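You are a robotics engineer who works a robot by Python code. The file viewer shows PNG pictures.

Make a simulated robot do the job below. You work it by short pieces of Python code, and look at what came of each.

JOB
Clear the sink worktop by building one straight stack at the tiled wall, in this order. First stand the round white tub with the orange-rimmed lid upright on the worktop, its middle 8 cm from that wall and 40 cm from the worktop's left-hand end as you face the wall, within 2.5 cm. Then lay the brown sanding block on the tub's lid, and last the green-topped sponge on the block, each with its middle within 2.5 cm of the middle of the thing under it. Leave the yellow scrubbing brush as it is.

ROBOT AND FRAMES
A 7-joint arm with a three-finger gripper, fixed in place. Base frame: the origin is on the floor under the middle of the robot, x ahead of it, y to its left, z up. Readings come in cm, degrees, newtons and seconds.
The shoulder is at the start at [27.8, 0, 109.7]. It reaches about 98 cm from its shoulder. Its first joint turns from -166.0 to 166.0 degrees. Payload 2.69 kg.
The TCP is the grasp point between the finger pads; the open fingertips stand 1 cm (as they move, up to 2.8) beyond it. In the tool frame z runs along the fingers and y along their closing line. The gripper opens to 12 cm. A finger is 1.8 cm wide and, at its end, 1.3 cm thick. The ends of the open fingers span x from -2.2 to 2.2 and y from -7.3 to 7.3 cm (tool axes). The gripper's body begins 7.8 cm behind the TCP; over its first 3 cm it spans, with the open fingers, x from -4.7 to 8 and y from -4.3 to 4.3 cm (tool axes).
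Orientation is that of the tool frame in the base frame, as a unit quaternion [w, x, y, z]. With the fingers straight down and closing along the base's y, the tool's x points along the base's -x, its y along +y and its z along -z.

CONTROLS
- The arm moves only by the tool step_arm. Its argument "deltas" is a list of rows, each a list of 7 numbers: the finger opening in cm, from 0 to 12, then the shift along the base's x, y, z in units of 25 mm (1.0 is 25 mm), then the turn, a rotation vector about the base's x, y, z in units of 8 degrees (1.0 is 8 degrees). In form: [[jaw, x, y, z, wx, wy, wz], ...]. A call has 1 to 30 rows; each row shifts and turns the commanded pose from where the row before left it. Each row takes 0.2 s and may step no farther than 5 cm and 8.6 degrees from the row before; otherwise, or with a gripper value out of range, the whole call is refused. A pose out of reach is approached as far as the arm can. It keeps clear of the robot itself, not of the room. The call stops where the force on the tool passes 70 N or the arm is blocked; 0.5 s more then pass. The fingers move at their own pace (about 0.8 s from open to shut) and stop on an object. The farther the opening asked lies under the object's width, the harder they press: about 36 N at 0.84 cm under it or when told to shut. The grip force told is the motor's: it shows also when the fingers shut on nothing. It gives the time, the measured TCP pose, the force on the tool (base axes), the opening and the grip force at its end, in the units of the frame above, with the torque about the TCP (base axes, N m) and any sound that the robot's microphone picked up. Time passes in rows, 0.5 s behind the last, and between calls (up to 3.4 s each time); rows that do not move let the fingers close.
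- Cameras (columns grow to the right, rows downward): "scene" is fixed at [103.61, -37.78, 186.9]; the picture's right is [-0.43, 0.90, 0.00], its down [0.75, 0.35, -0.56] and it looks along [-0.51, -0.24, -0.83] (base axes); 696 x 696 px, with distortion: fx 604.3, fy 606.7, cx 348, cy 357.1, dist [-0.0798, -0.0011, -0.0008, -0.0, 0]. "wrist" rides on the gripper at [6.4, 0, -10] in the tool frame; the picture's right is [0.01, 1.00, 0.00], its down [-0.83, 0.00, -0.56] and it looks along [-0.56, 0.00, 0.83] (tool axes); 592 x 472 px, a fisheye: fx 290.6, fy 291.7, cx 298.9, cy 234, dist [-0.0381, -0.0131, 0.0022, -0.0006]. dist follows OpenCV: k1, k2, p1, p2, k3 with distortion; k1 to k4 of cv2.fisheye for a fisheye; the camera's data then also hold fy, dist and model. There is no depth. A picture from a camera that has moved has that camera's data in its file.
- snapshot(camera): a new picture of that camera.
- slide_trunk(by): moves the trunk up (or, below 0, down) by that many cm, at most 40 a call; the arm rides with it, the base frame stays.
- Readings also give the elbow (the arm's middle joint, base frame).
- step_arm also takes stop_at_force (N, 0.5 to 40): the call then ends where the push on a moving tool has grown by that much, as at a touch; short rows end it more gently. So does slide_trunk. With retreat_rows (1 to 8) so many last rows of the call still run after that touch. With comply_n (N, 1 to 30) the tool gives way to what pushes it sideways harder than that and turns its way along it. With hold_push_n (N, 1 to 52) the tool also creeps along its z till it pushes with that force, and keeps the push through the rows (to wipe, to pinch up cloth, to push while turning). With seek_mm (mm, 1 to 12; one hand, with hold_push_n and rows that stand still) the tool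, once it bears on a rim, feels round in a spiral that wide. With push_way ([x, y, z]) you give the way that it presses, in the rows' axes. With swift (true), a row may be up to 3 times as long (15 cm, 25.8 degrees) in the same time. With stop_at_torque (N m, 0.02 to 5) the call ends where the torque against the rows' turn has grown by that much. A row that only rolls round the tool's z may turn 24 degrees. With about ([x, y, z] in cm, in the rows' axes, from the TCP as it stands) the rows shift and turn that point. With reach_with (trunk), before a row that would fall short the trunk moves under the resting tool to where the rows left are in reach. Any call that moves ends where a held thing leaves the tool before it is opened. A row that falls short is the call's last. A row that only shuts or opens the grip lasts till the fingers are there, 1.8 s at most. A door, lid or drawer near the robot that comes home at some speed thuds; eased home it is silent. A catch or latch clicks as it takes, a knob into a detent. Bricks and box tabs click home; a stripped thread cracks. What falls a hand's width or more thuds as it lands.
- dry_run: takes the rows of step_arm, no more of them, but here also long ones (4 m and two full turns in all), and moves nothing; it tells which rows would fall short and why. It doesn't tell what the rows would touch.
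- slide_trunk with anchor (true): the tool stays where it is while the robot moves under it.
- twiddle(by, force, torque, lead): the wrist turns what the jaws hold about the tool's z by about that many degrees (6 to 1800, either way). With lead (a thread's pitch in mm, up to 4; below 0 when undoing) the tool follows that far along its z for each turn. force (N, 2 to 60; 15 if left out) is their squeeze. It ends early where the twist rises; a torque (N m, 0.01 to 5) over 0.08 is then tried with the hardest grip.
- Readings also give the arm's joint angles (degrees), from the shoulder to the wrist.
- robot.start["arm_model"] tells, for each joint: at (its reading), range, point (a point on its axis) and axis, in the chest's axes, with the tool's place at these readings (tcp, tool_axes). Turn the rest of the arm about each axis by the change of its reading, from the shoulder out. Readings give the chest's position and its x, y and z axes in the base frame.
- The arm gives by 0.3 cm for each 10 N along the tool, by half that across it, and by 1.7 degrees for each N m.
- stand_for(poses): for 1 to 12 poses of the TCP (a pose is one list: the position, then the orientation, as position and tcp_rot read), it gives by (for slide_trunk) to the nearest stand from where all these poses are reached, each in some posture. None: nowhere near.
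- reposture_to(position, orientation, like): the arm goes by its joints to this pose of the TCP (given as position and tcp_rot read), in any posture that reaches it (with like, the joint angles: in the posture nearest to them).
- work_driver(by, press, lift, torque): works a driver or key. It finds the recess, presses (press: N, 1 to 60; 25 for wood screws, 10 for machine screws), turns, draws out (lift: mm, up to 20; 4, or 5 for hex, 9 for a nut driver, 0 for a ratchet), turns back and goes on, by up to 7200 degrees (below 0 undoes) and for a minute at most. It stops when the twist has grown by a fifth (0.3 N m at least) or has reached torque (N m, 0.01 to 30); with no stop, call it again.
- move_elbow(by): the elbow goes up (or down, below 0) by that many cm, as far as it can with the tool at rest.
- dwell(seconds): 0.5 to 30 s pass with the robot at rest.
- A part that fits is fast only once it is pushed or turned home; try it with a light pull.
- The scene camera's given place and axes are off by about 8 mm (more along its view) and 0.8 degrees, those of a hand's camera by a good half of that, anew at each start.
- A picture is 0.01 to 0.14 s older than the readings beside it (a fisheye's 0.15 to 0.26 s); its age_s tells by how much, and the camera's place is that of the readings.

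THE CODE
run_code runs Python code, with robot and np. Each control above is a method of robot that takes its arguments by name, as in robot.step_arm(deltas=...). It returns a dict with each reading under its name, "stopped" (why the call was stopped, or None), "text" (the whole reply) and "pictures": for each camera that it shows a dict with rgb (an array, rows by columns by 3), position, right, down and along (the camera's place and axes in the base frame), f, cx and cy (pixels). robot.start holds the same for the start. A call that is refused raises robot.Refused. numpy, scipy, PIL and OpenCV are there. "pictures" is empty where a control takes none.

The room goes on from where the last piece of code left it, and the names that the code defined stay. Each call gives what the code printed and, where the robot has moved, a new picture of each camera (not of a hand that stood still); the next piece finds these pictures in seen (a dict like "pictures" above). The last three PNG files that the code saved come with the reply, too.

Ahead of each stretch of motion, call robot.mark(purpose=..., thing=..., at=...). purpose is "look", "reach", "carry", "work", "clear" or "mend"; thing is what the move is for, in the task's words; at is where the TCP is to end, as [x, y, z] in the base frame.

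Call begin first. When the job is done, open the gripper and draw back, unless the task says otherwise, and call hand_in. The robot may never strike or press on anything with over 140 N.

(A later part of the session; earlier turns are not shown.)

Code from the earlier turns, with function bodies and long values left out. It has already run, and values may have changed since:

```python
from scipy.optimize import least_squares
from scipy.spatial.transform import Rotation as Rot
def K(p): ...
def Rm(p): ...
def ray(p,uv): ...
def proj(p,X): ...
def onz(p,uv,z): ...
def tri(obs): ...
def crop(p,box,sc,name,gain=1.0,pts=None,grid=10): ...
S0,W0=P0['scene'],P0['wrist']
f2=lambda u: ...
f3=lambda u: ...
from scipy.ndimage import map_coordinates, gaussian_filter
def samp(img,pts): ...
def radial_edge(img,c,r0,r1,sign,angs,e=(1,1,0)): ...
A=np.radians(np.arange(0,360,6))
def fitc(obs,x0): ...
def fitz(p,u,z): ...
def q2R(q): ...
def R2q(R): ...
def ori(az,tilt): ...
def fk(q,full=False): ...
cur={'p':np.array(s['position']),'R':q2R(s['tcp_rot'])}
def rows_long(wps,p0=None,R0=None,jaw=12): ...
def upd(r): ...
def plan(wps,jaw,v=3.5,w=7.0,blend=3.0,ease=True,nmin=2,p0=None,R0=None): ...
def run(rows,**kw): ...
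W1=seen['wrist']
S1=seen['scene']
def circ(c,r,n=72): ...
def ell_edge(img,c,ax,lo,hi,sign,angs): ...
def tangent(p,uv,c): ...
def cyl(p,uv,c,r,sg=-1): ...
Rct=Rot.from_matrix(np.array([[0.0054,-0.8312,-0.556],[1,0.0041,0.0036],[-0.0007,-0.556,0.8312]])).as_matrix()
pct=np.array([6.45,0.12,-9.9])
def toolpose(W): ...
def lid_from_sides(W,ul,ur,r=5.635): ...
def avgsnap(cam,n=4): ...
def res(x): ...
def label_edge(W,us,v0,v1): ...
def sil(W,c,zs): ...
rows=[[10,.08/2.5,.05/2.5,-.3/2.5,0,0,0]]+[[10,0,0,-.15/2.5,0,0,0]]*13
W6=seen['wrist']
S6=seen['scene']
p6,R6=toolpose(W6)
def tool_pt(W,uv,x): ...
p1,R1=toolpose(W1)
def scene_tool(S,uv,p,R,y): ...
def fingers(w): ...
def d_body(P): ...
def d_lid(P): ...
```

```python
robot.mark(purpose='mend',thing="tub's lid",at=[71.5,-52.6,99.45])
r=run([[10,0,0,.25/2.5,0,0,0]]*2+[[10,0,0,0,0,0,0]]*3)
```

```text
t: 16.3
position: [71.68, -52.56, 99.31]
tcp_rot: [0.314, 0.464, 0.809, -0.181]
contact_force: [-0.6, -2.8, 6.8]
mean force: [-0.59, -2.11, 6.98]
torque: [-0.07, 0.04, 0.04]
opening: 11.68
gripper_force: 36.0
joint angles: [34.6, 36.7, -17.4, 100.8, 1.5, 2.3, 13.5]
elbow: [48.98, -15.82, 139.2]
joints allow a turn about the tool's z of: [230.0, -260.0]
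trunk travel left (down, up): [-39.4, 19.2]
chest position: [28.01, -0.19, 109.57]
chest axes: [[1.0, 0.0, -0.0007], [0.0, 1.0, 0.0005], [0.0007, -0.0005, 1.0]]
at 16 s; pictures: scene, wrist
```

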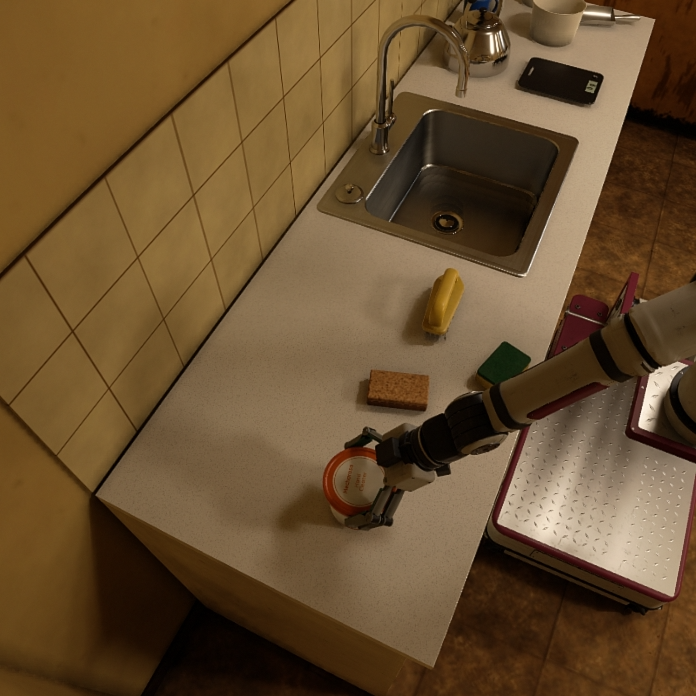

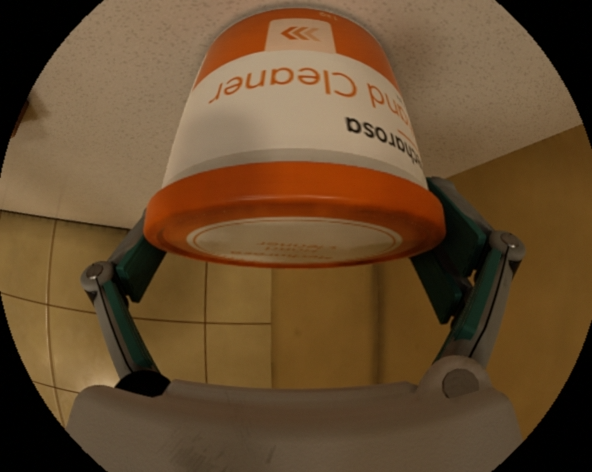

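```python
r=run([[10,0,-.02/2.5,.225/2.5,0,0,0]]*2+[[10,0,0,0,0,0,0]]*3)
```

```text
t: 17.4
position: [71.68, -52.56, 99.31]
tcp_rot: [0.313, 0.463, 0.809, -0.182]
contact_force: [-0.7, -1.8, -0.7]
mean force: [-1.29, -0.82, -0.15]
torque: [-0.16, -0.08, -0.02]
opening: 11.68
gripper_force: 36.1
joint angles: [34.5, 36.7, -17.5, 100.7, 1.5, 2.5, 13.5]
elbow: [48.98, -15.82, 139.2]
joints allow a turn about the tool's z of: [230.0, -260.0]
trunk travel left (down, up): [-39.4, 19.2]
chest position: [27.88, -0.06, 109.6]
chest axes: [[1.0, 0.0, -0.0009], [0.0, 1.0, 0.0006], [0.0009, -0.0006, 1.0]]
at 17 s; pictures: scene, wrist
```

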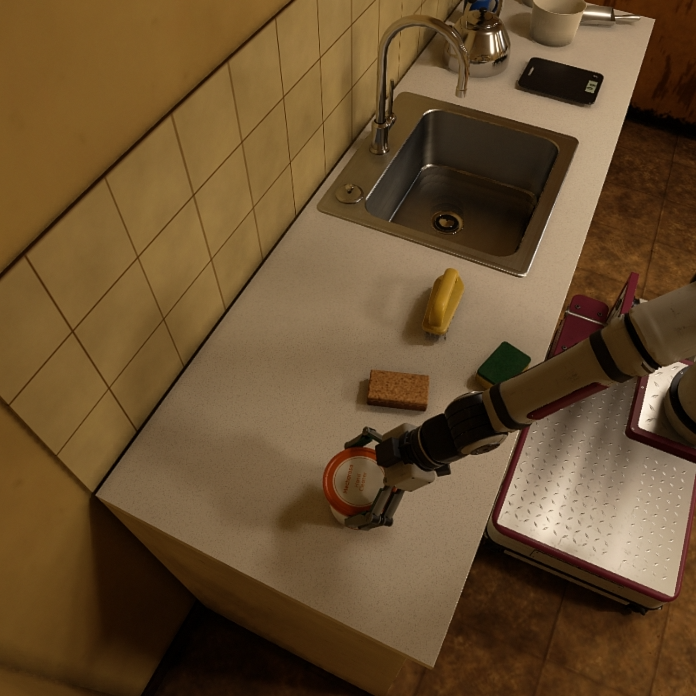

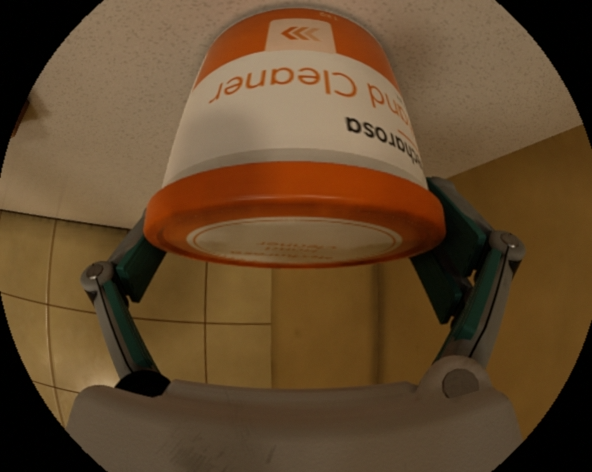

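```python
r=run([[10,0,0,.16/2.5,0,0,0]]+[[10,0,0,0,0,0,0]]*4)
print(toolpose(robot.snapshot(camera='wrist')['pictures']['wrist'])[0])
```

```text
t: 18.5
position: [71.71, -52.55, 99.31]
tcp_rot: [0.313, 0.464, 0.809, -0.183]
contact_force: [-1.8, 0.3, -3.5]
mean force: [-1.55, 0.14, -3.27]
torque: [-0.1, 0.0, 0.01]
opening: 11.68
gripper_force: 35.8
joint angles: [34.4, 36.7, -17.6, 100.7, 1.5, 2.6, 13.5]
elbow: [49.0, -15.79, 139.2]
joints allow a turn about the tool's z of: [230.0, -260.0]
trunk travel left (down, up): [-39.4, 19.2]
chest position: [27.89, -0.06, 109.6]
chest axes: [[1.0, 0.0, -0.001], [0.0, 1.0, 0.0007], [0.001, -0.0007, 1.0]]
[ 71.48684649 -52.69123951  99.41387068]
at 19 s; pictures: scene, wrist
```

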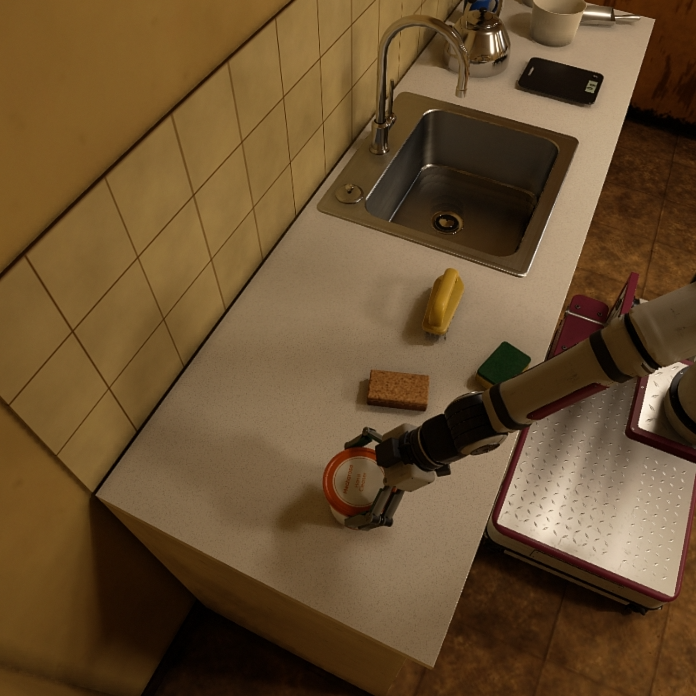

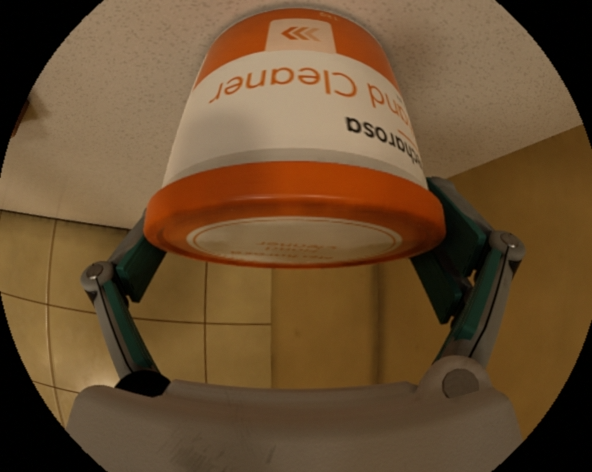

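```python
W7=seen['wrist'];p7,R7=toolpose(W7);c7=lid_from_sides(W7,(142.7,231),(445.7,231));print(c7)
def bodypose(t,zc,dep,az=-60):
    R=ori(az,t);return np.array([c7[0],c7[1],zc])+dep*R.as_matrix()[:,2],R
pc=p7+[.05,0,.14]
wps=[bodypose(48,98.6,-1.0),bodypose(65,95.4,-1.6)]
rows=plan(wps,12,v=.6,w=2.5,blend=1,p0=pc,R0=R7,ease=False)
P,R=pc.copy(),R7;F=fingers(12)
for rw in rows:
    P=P+np.array(rw[1:4])*2.5;R=Rot.from_rotvec(np.array(rw[4:])*8,degrees=True)*R
    T=lambda Q:Q@R.as_matrix().T+P-[c7[0],c7[1],0]
    print(P.round(1),[min(d_lid(T(F[n][k])).min() for n in F).round(2) for k in (0,1)],(T(np.array([[8.4,0,-11.4]]))[0,2]-91.65).round(2))
print(robot.dry_run(deltas=rows)['text'])
robot.mark(purpose='reach',thing='round white tub, by its body',at=[float(x) for x in bodypose(65,95.3,-.35)[0]])
r=run([[12,0,0,0,0,0,0]]+rows,stop_at_force=7)
```

```text
[ 71.21546033 -52.26256388 100.30785523]
[ 71.3 -52.3  99.4] [np.float64(0.21), np.float64(1.92)] 10.01
[ 71.  -51.9  99.2] [np.float64(0.23), np.float64(1.95)] 9.25
[ 70.9 -51.7  99. ] [np.float64(0.24), np.float64(1.95)] 8.43
[ 70.8 -51.5  98.6] [np.float64(0.25), np.float64(1.89)] 7.52
[ 70.7 -51.4  98.2] [np.float64(0.25), np.float64(1.77)] 6.55
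[ 70.7 -51.3  97.8] [np.float64(0.25), np.float64(1.66)] 5.56
[ 70.6 -51.3  97.4] [np.float64(0.27), np.float64(1.59)] 4.57
[ 70.6 -51.2  96.9] [np.float64(0.36), np.float64(1.54)] 3.59
[ 70.5 -51.1  96.5] [np.float64(0.57), np.float64(1.51)] 2.61
[ 70.5 -51.   96.1] [np.float64(0.88), np.float64(1.62)] 1.63
every row is in reach
t: 21.4
position: [70.65, -50.89, 95.92]
tcp_rot: [0.464, 0.423, 0.732, -0.265]
contact_force: [-0.2, 0.2, -0.4]
torque: [0.05, 0.0, 0.0]
opening: 11.99
gripper_force: 0.1
joint angles: [23.6, 44.6, -27.5, 116.4, 8.8, -38.8, 17.3]
elbow: [54.4, -13.69, 135.1]
joints allow a turn about the tool's z of: [290.0, -310.0]
trunk travel left (down, up): [-39.4, 19.2]
chest position: [27.88, -0.05, 109.61]
chest axes: [[1.0, 0.0, -0.0009], [0.0, 1.0, 0.0005], [0.0009, -0.0005, 1.0]]
at 21 s; pictures: scene, wrist
```

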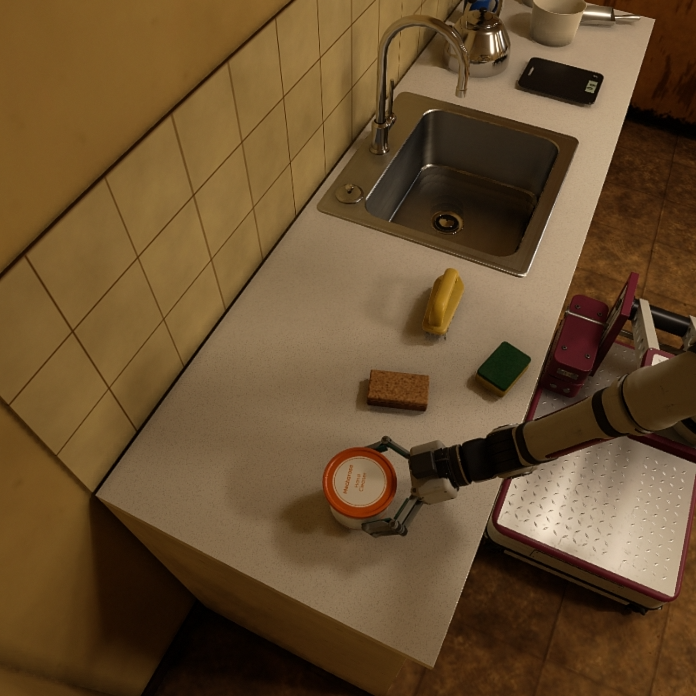

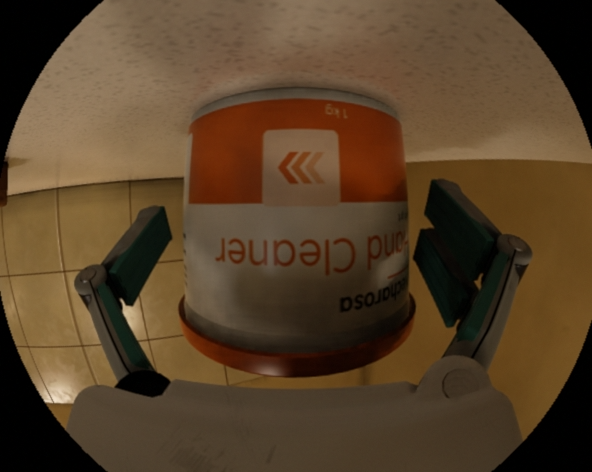

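```python
W8=seen['wrist'];S8=avgsnap('scene');p8,R8=toolpose(W8);print(p8,W8['position'],np.degrees(np.arccos(-R8.as_matrix()[2,2])))
c8=lid_from_sides(W8,(178.5,308),(415.5,306));print(c8)
print('bottom',cyl(W8,(297,87),c8,4.75),'lid',cyl(W8,(297,353),c8,5.635),cyl(W8,(297,376.5),c8,5.6))
pts=np.r_[proj(W8,circ([*c8[:2],91.65],4.75)),proj(W8,circ([*c8[:2],99.5],5.635)),proj(W8,circ([*c8[:2],100.4],5.635))]
crop(W8,(140,60,460,400),4,'a.png',1.8,pts)
crop(S8,(310,410,520,550),7,'b.png',1.8)
```

```text
[ 70.30536305 -50.89676387  96.14040634] [ 64.57 -40.69  94.54] 64.70214759549157
[ 71.11568051 -52.17396841  99.31588102]
bottom [ 68.77 -48.04  91.34] lid [ 68.33 -47.28  99.28] [ 68.34 -47.31 100.23]
at 21 s; pictures: a.png, b.png
```

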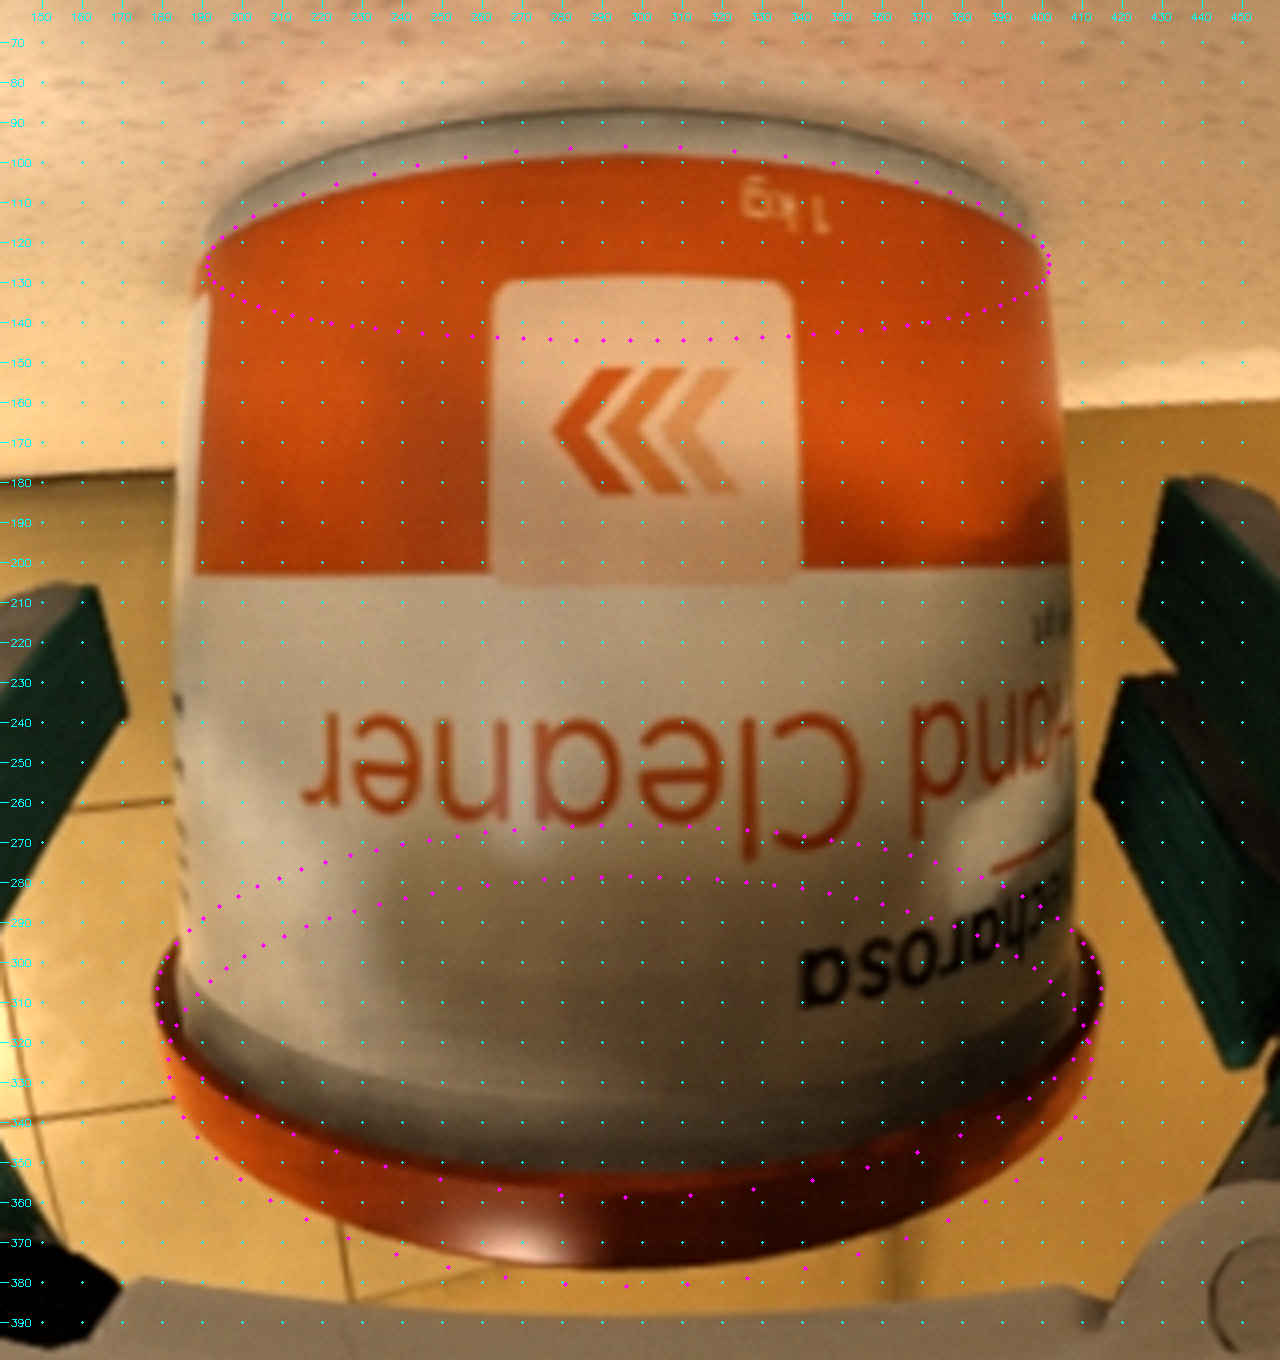

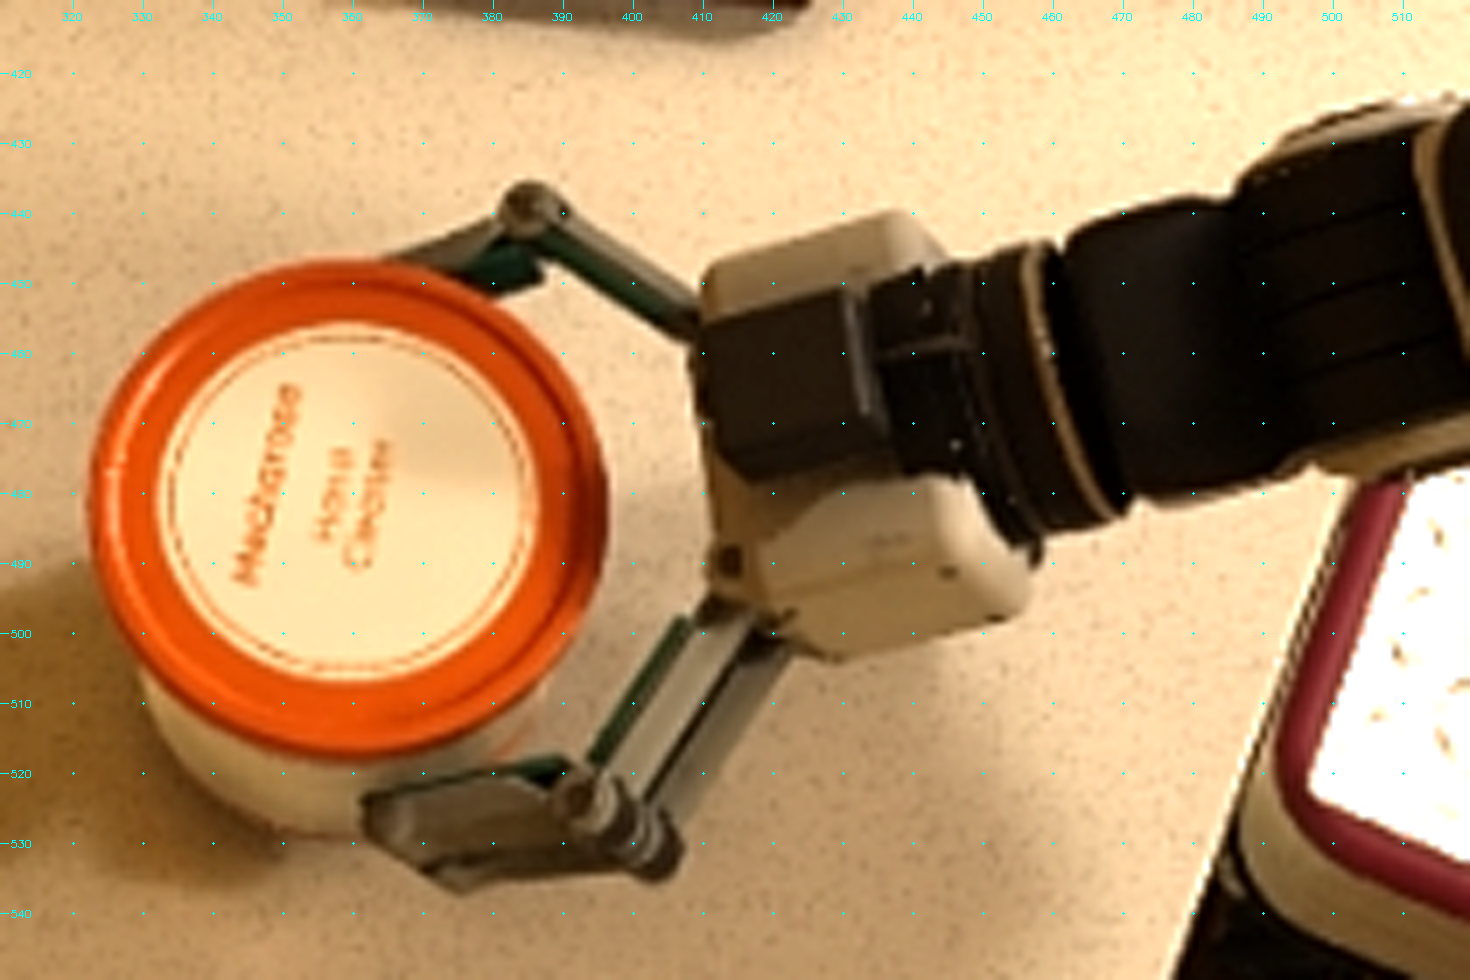

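```python
g=np.array([c8[0],c8[1],95.0])-.2*R8.as_matrix()[:,2];print(g)
robot.mark(purpose='reach',thing='round white tub, by its body',at=[float(x) for x in g])
r=run(plan([(g,R8)],12,v=.5,ease=False,p0=p8,R0=R8),stop_at_force=5)
if not r['stopped']:
    r=run([[8.8,0,0,0,0,0,0]]*2)
```

```text
[ 71.02502362 -52.01751683  95.0854648 ]
t: 22.6
position: [71.3, -51.89, 95.02]
tcp_rot: [0.465, 0.422, 0.731, -0.266]
contact_force: [-0.5, 0.5, -0.3]
torque: [0.04, 0.02, 0.04]
opening: 11.99
gripper_force: 0.0
joint angles: [24.5, 46.7, -27.1, 113.9, 8.8, -38.6, 17.7]
elbow: [55.16, -14.71, 133.99]
joints allow a turn about the tool's z of: [290.0, -310.0]
trunk travel left (down, up): [-39.4, 19.2]
chest position: [27.88, -0.05, 109.6]
chest axes: [[1.0, 0.0, -0.001], [0.0, 1.0, 0.0006], [0.001, -0.0006, 1.0]]
t: 23.6
position: [71.25, -51.87, 95.06]
tcp_rot: [0.465, 0.422, 0.731, -0.266]
contact_force: [-0.3, 1.3, 1.4]
mean force: [-0.01, 0.44, 0.77]
torque: [-0.12, -0.03, -0.07]
opening: 10.35
gripper_force: 35.9
joint angles: [24.5, 46.6, -27.1, 114.0, 8.8, -38.6, 17.6]
elbow: [55.37, -14.65, 134.09]
joints allow a turn about the tool's z of: [290.0, -310.0]
trunk travel left (down, up): [-39.4, 19.2]
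chest position: [27.88, -0.04, 109.61]
chest axes: [[1.0, 0.0, -0.0009], [0.0, 1.0, 0.0005], [0.0009, -0.0005, 1.0]]
at 24 s; pictures: scene, wrist
```

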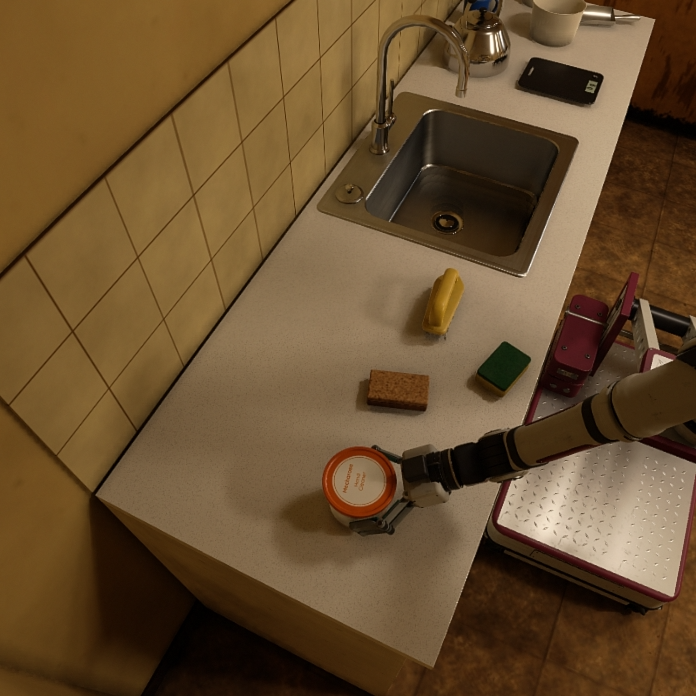

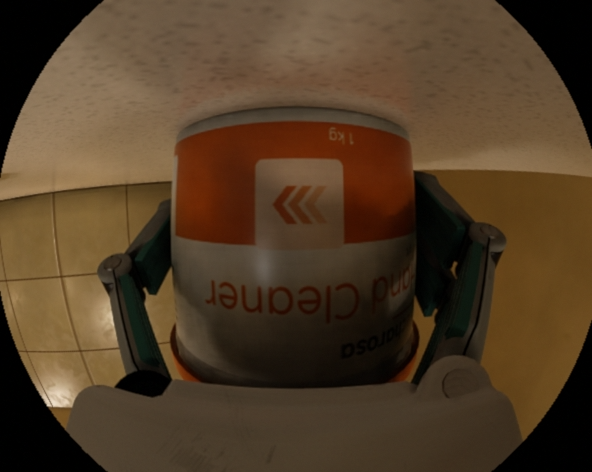

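```python
W9=seen['wrist'];S9=seen['scene'];p9,R9=toolpose(W9);pick_read=cur['p'].copy();print(p9)
robot.mark(purpose='carry',thing='round white tub',at=[48.7,-83.9,95.1])
r=run(plan([(cur['p']+[0,0,4.0],cur['R'])],8.8,v=1.3))
```

```text
[ 70.98588826 -51.87892331  95.08498462]
t: 25.1
position: [71.3, -52.21, 98.84]
tcp_rot: [0.463, 0.423, 0.732, -0.266]
contact_force: [-0.1, -0.5, -10.6]
torque: [0.07, 0.02, 0.01]
opening: 10.35
gripper_force: 36.1
joint angles: [23.8, 41.6, -28.3, 114.1, 7.8, -33.9, 16.3]
elbow: [53.34, -13.35, 136.75]
joints allow a turn about the tool's z of: [290.0, -310.0]
trunk travel left (down, up): [-39.4, 19.2]
chest position: [27.91, -0.08, 109.59]
chest axes: [[1.0, 0.0, -0.0012], [0.0, 1.0, 0.0008], [0.0012, -0.0008, 1.0]]
at 25 s; pictures: scene, wrist
```

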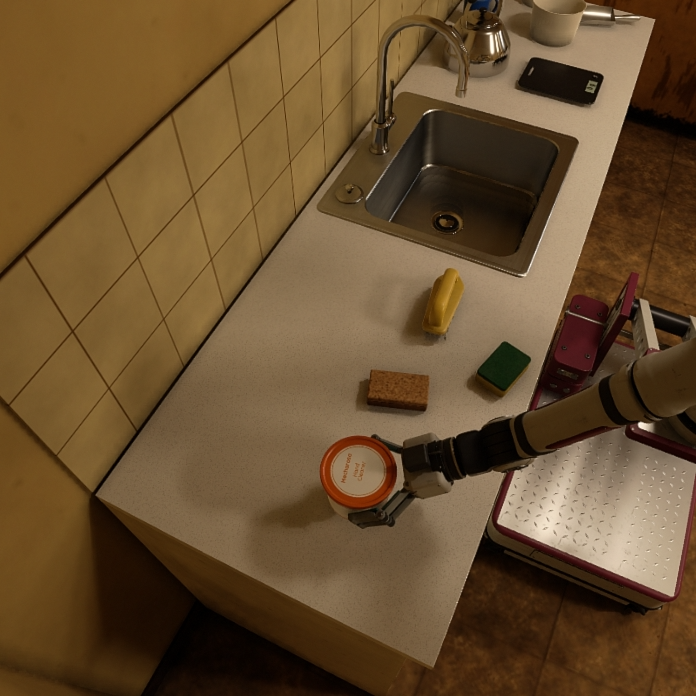

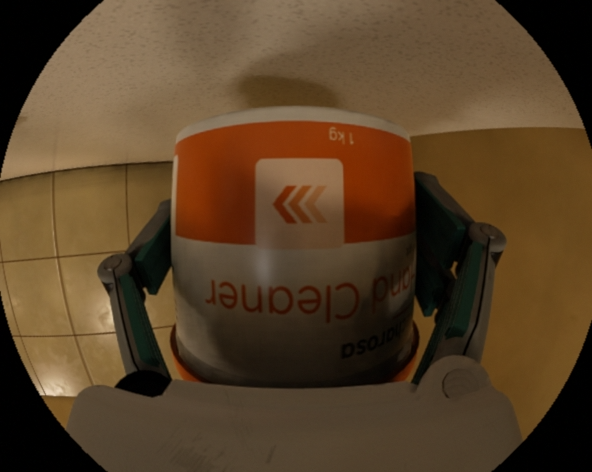

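```python
dR=Rot.from_euler('z',-16,degrees=True)
rows=plan([((63,-69,101),Rot.from_euler('z',-8,degrees=True)*cur['R']),((49.2,-84.1,97.0),dR*cur['R'])],8.8,v=2.8,blend=10)
print(len(rows),robot.dry_run(deltas=rows)['text'])
robot.mark(purpose='carry',thing='round white tub',at=[49.2,-84.1,95.1])
r=run(rows)
S10=avgsnap('scene');W10=avgsnap('wrist',1);p10,R10=toolpose(W10);print(p10)
def lid_scene(S,xy,z,angs=A):
    o=S['rgb'][:,:,1]/(S['rgb'][:,:,0]+1.);c=np.array([*xy,z]);
    for it in range(4):
        pts=[]
        for a in angs:
            rs=np.arange(3.2 if it<2 else 3.9,5.0,.02);u=proj(S,c+np.c_[rs*np.cos(a),rs*np.sin(a),0*rs]);pts.append(u[np.argmin(np.gradient(gaussian_filter(samp(o,u),4)))])
        f=fitz(S,np.array(pts),z);c=np.array([*f[0][:2],z])
    return f
print(lid_scene(S10,p10[:2]+[-.5,.3],100.2+p10[2]-p9[2]))
print(onz(S0,np.array([(95,495),(433.8,668)]),91.45),onz(S0,np.array([f2((450,632)),(136.5,430),(92,492)]),91.45))
crop(S10,(140,230,340,400),6,'a.png',1.5)
```

```text
17 every row is in reach
t: 29.1
position: [49.27, -84.13, 97.1]
tcp_rot: [0.422, 0.521, 0.666, -0.327]
contact_force: [-0.6, 0.0, -10.5]
torque: [0.06, -0.01, 0.01]
opening: 10.35
gripper_force: 36.2
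joint angles: [68.5, 60.3, -13.5, 69.3, -18.0, -14.6, 28.6]
elbow: [40.13, -33.79, 125.93]
joints allow a turn about the tool's z of: [320.0, -320.0]
trunk travel left (down, up): [-39.4, 19.2]
chest position: [27.96, -0.07, 109.46]
chest axes: [[1.0, -0.0001, -0.0009], [0.0001, 1.0, 0.0017], [0.0009, -0.0017, 1.0]]
[ 48.96777312 -83.99675219  97.17966196]
(array([ 48.62, -83.22,   4.16]), np.float64(0.03))
[[ 88.68430598 -91.87562977  91.45      ]
 [ 88.74983825 -31.11746418  91.45      ]] [[ 46.85924212 -91.98459972  91.45      ]
 [ 75.54456308 -92.75199141  91.45      ]
 [ 88.48566475 -92.67478033  91.45      ]]
at 29 s; pictures: scene, wrist, a.png
```

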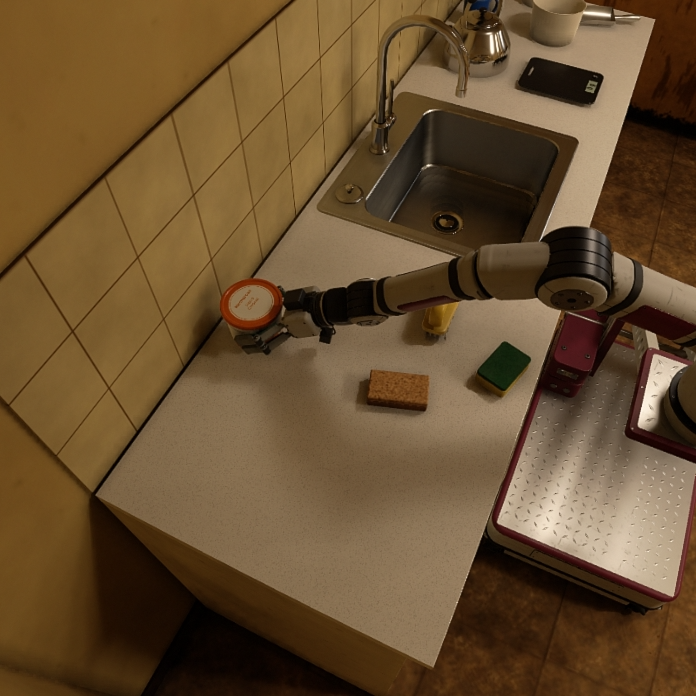

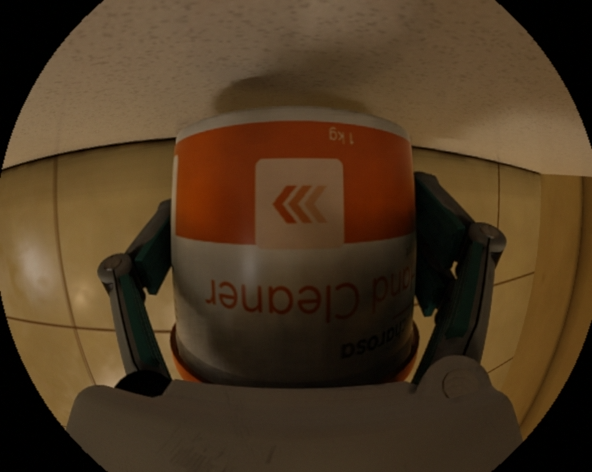

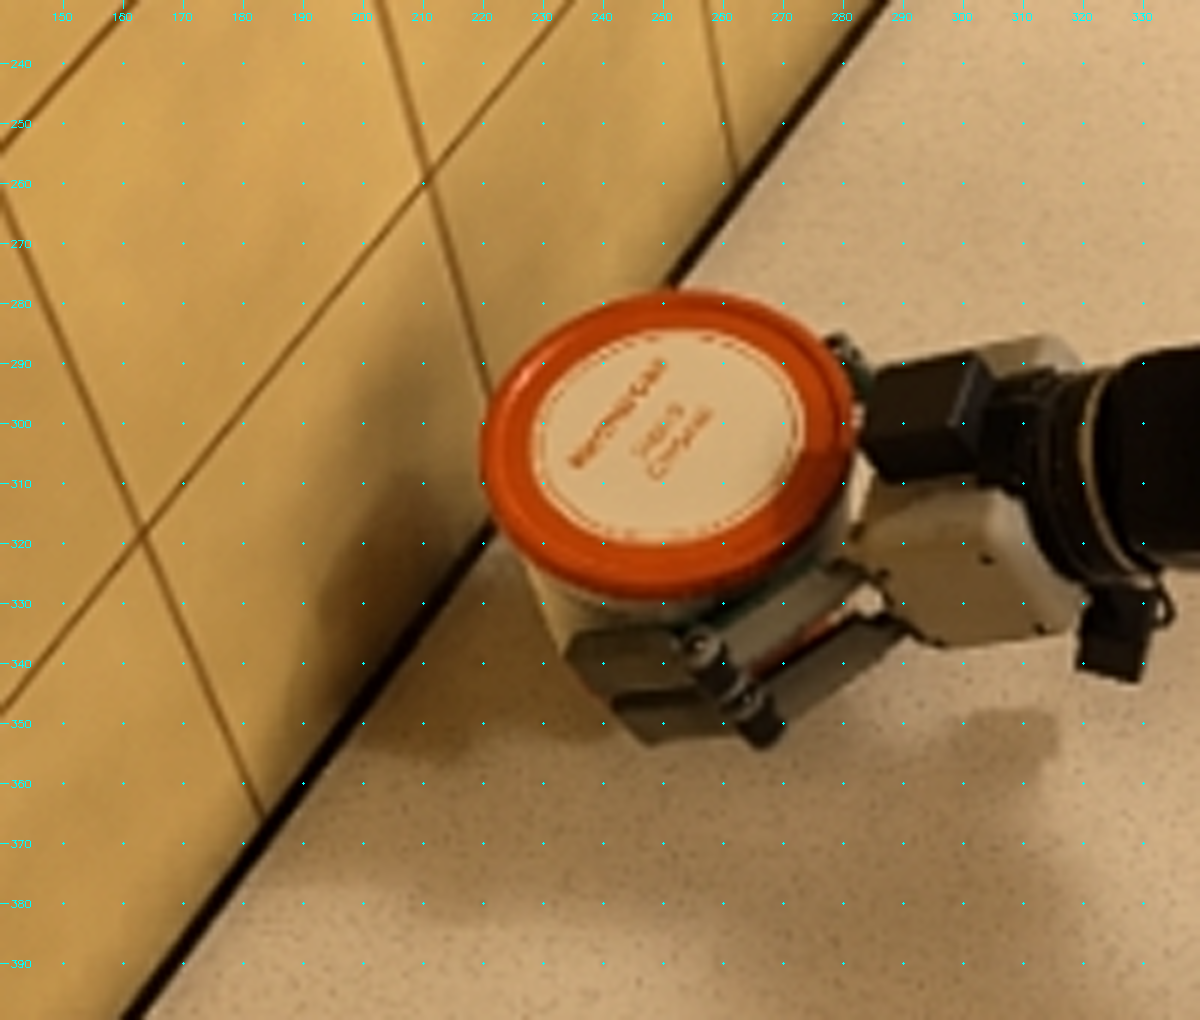

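```python
robot.mark(purpose='carry',thing='round white tub',at=[49.35,-85.15,95.0])
rows=[[8.8,.03/2.5,-.35/2.5,-.4/2.5,0,0,0]]*3+[[8.8,0,0,-.2/2.5,0,0,0]]*10
r=run(rows,stop_at_force=9)
```

```text
t: 31.8
position: [49.35, -84.95, 95.05]
tcp_rot: [0.421, 0.521, 0.666, -0.329]
contact_force: [-0.7, -0.1, -5.2]
torque: [-0.1, -0.02, -0.02]
opening: 10.35
gripper_force: 35.9
joint angles: [68.9, 63.6, -13.5, 65.8, -17.5, -14.5, 28.4]
elbow: [40.14, -34.71, 123.59]
joints allow a turn about the tool's z of: [320.0, -320.0]
trunk travel left (down, up): [-39.4, 19.2]
chest position: [27.95, -0.05, 109.46]
chest axes: [[1.0, 0.0, -0.0008], [0.0, 1.0, 0.0015], [0.0008, -0.0015, 1.0]]
stopped in row 11: the force on the tool changed by as much as was asked; the commanded pose now lies on the row's line, as far along as the tool got
at 32 s; pictures: scene, wrist
```

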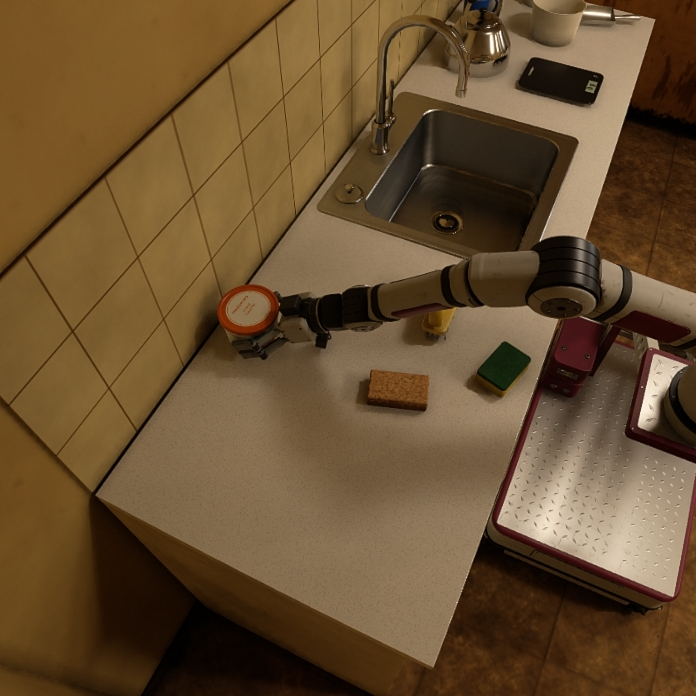

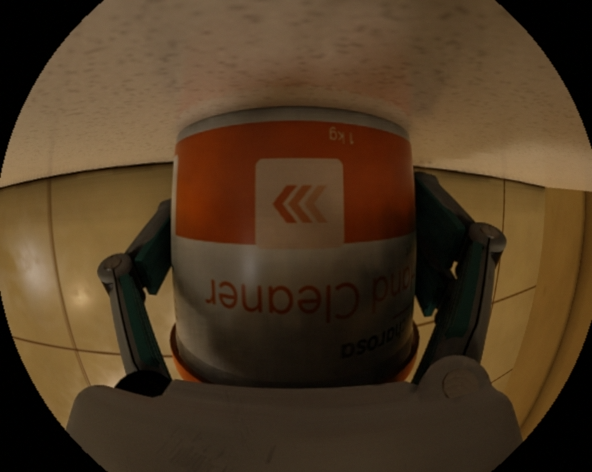

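```python
S11=avgsnap('scene');print('tub',lid_scene(S11,[48.7,-84.1],100.2))
ZT=91.45
def boxpts(x,zb=ZT):
    cx,cy,az,L,Wd,H=x;a=np.radians(az);u=np.array([np.cos(a),np.sin(a),0]);v=np.array([-np.sin(a),np.cos(a),0])
    return {(i,j,k):np.array([cx,cy,zb+k*H])+i*u*L/2+j*v*Wd/2 for i in(-1,1) for j in(-1,1) for k in(0,1)}
def fitbox(obs,x0,zb=ZT):
    o=least_squares(lambda x:np.concatenate([proj(p,boxpts(x,zb)[k])-u for p,k,u in obs]),x0);return o.x.round(2),o.fun.round(1)
ob=[(S0,(1,-1,1),(370.3,369)),(S0,(-1,-1,1),(428.7,375)),(S0,(-1,1,1),(427.3,403.5)),(S0,(1,1,1),(367,397)),(S0,(1,1,0),(366.5,404)),(S0,(-1,1,0),(425.3,410.8))]
print(fitbox(ob,[49,-53,-72,10,6,2.5]))
ow=[(W0,(-1,-1,0),(185.5,192.3)),(W0,(-1,1,0),(200.5,220.5)),(W0,(-1,1,1),(196,228))]
blk,_=fitbox(ob+ow,[49,-53,-72,10,6,2.5]);print(blk,_)
os_=[(S0,(-1,-1,1),(503.5,339)),(S0,(-1,1,1),(532.5,358)),(S0,(1,1,1),(503.5,390.5)),(S0,(1,-1,1),(475.5,370.5)),(W0,(-1,-1,1),(231,115.8)),(W0,(-1,1,1),(273.5,125.8)),(W0,(1,1,1),(258,183)),(W0,(1,-1,1),(219.3,174))]
spg,_=fitbox(os_,[37,-38,-13,9,6,3]);print(spg,_)
def boxline(x,zb=ZT):
    B=boxpts(x,zb);ks=list(B);return np.concatenate([np.linspace(B[a],B[b],8) for a in ks for b in ks if a<b and sum(m!=n for m,n in zip(a,b))==1])
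crop(W1,(0,20,130,150),7,'a.png',1.6,proj(W1,boxline(blk)))
crop(S11,(350,330,545,425),7,'b.png',1.4,np.r_[proj(S0,boxline(blk)),proj(S0,boxline(spg))])
print('brush',onz(S0,np.array([f2((845,660)),f2((895,672)),f2((928,575)),f2((895,540))]),95.5))
```

```text
tub (array([ 48.65, -84.18,   4.18]), np.float64(0.032))
(array([ 48.64, -53.8 , -71.85,  10.7 ,   5.96,   2.59]), array([ 0.1, -0.1,  0.1,  0.1, -0.3, -0. , -0.1, -0. ,  0. ,  0.2,  0.2,
       -0.2]))
[ 48.99 -53.86 -71.88  10.33   5.81   3.2 ] [ 0.1 -0.1 -1.6 -0.1 -1.9 -0.8 -0.1 -0.6 -0.   1.3 -1.8  0.8  2.5 -1.1
  1.6 -2.2  1.2 -0.3]
[ 36.64 -38.15 -16.29   9.28   6.23   3.62] [-1.1 -0.3 -2.  -1.  -0.6 -1.1 -1.3 -0.7  1.3 -0.1  1.4  0.1  1.3  0.6
  0.8 -0. ]
brush [[ 36.17477636 -54.1984005   95.5       ]
 [ 35.46227453 -49.4436027   95.5       ]
 [ 22.83863184 -50.54131447  95.5       ]
 [ 19.87591391 -55.10417861  95.5       ]]
at 32 s; pictures: a.png, b.png
```

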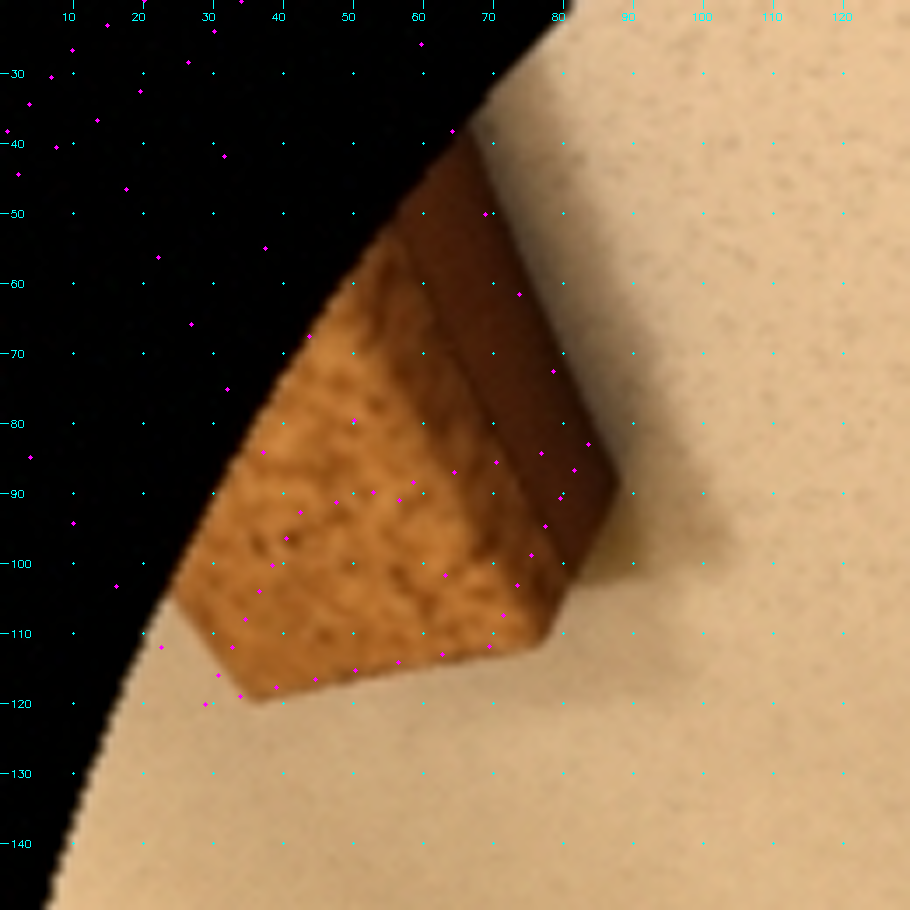

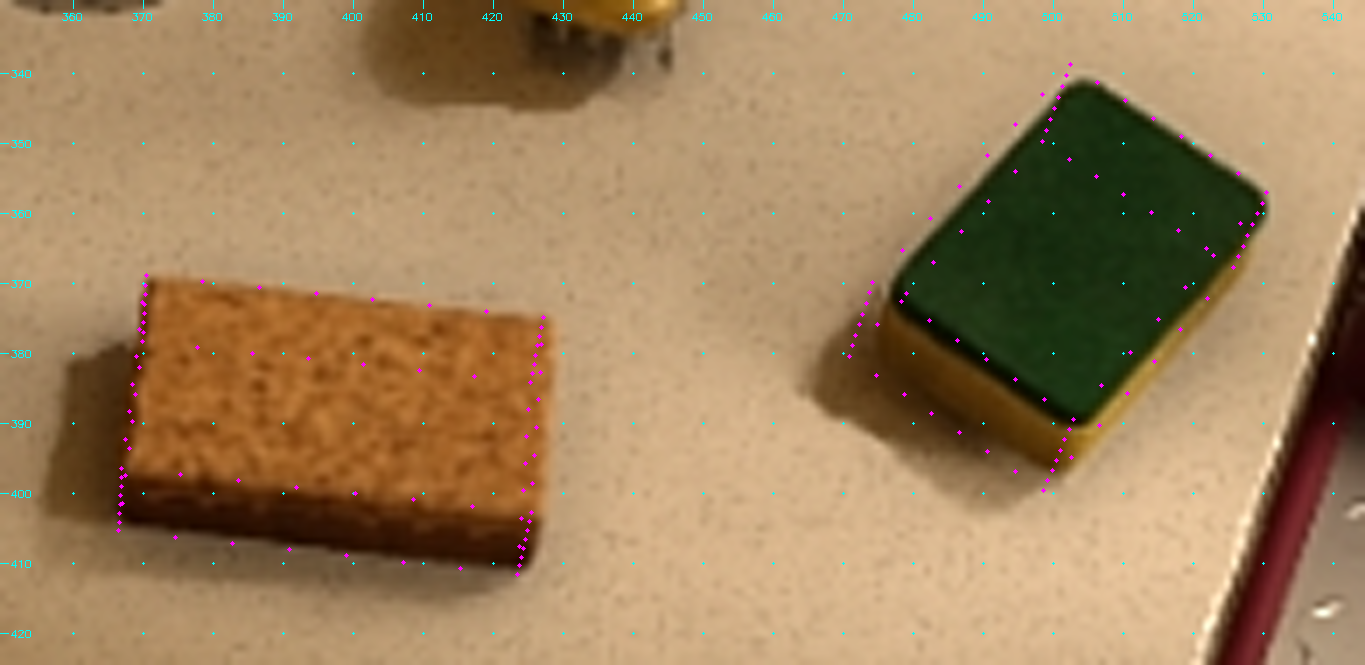

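```python
W11=avgsnap('wrist',1);p11,R11=toolpose(W11);print(p11)
z11=R11.as_matrix()[:,2]
Rb=ori(-72,42);db=np.array([np.cos(np.radians(-72)),np.sin(np.radians(-72)),0])
gb=np.array([49.15,-54.25,95.2])-1.15*db
pc=p11+[0,0,-.0]
back=pc-7.5*z11
rows=plan([(back,R11),((47.8,-62,101.0),ori(-73,48)),(gb+[0,0,4.3],Rb)],lambda k,p:12 if p[1]<-75 else 9,v=2.8,w=5,blend=4,p0=pc,R0=R11)
print(len(rows),robot.dry_run(deltas=rows)['text'])
robot.mark(purpose='clear',thing='round white tub',at=[float(x) for x in back])
r=run([[8.8,0,0,-.2/2.5,0,0,0],[12,0,0,0,0,0,0]])
assert r['opening']>11.8
robot.mark(purpose='reach',thing='brown sanding block',at=[float(x) for x in gb])
r=run(rows)
```

```text
[ 49.03614247 -84.93459404  95.12676498]
14 every row is in reach
t: 32.7
position: [49.19, -85.0, 94.98]
tcp_rot: [0.421, 0.521, 0.665, -0.329]
contact_force: [-0.6, 1.0, 0.1]
torque: [-0.02, 0.04, 0.01]
opening: 11.97
gripper_force: 0.1
joint angles: [69.0, 63.9, -13.4, 65.5, -17.5, -14.4, 28.4]
elbow: [40.12, -34.79, 123.47]
joints allow a turn about the tool's z of: [320.0, -320.0]
trunk travel left (down, up): [-39.4, 19.2]
chest position: [27.94, -0.02, 109.47]
chest axes: [[1.0, 0.0, -0.0007], [0.0, 1.0, 0.0012], [0.0007, -0.0012, 1.0]]
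t: 35.9
position: [48.98, -53.04, 99.31]
tcp_rot: [0.291, 0.549, 0.755, -0.21]
contact_force: [-0.5, 0.3, -0.3]
torque: [-0.01, -0.03, -0.03]
opening: 9.02
gripper_force: 0.0
joint angles: [52.9, 24.6, -16.7, 123.4, -16.2, -9.5, 23.5]
elbow: [38.7, -16.35, 143.89]
joints allow a turn about the tool's z of: [300.0, -310.0]
trunk travel left (down, up): [-39.4, 19.2]
chest position: [27.99, 0.01, 109.55]
chest axes: [[1.0, 0.0, -0.0007], [0.0, 1.0, 0.0006], [0.0007, -0.0006, 1.0]]
at 36 s; pictures: scene, wrist
```

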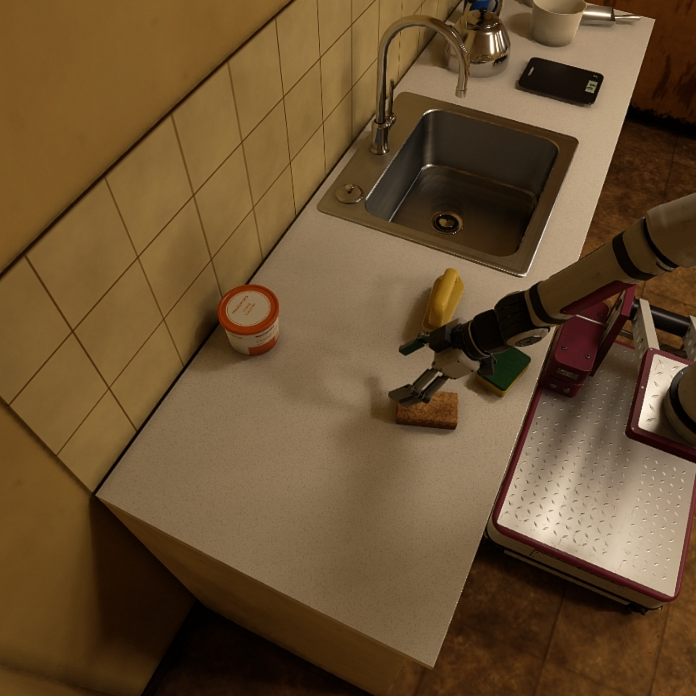

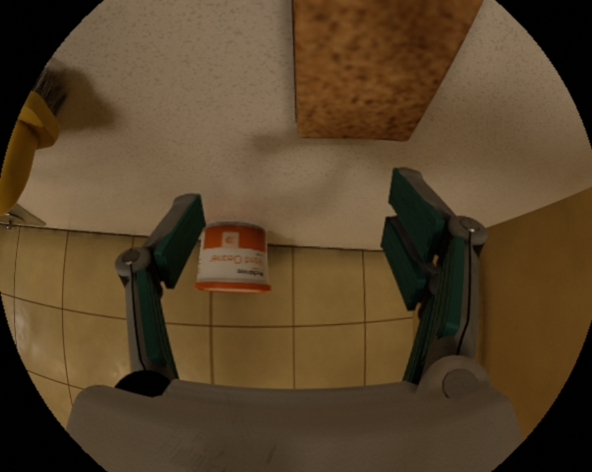

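```python
def sweep(rows,P,R,pts):
    out=[];P=np.array(P,float)
    for rw in rows:
        P=P+np.array(rw[1:4])*2.5;R=Rot.from_rotvec(np.array(rw[4:])*8,degrees=True)*R
        out.append(np.r_[P,(np.array(pts)@R.as_matrix().T+P).ravel()])
    return np.array(out).round(1)
print(sweep(rows,pc-[0,0,.2],R11,[[8.4,0,-11.4]]))
S12=avgsnap('scene');W12=avgsnap('wrist',2);p12,R12=toolpose(W12);print(p12)
print('tub',lid_scene(S12,[48.7,-84.1],100.2))
crop(S12,(370,260,545,445),7,'a.png',1.6,proj(S0,boxline(spg)))
crop(W12,(180,0,500,310),4,'b.png',1.6)
```

```text
[[ 48.8 -84.1  95.3  45.5 -70.6  92.6]
 [ 48.4 -82.5  96.1  45.1 -69.   93.4]
 [ 47.9 -80.1  97.2  44.6 -66.6  94.5]
 [ 47.6 -77.5  98.1  44.2 -64.   95.5]
 [ 47.5 -74.9  98.7  44.  -61.3  96.9]
 [ 47.6 -72.1  99.1  43.9 -58.5  98. ]
 [ 47.6 -69.4  99.6  43.8 -55.8  99.1]
 [ 47.7 -66.7 100.   43.8 -53.1 100.2]
 [ 47.8 -64.  100.4  43.7 -50.4 101.3]
 [ 47.9 -61.3 100.4  43.8 -47.8 101.9]
 [ 48.2 -58.6 100.2  44.  -45.2 102.2]
 [ 48.5 -55.9  99.8  44.2 -42.6 102.2]
 [ 48.7 -54.1  99.5  44.4 -40.8 102.2]
 [ 48.8 -53.2  99.3  44.5 -40.  102.2]]
[ 48.8542595  -53.21169799  99.31861434]
tub (array([ 48.65, -84.17,   4.18]), np.float64(0.034))
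at 36 s; pictures: a.png, b.png
```

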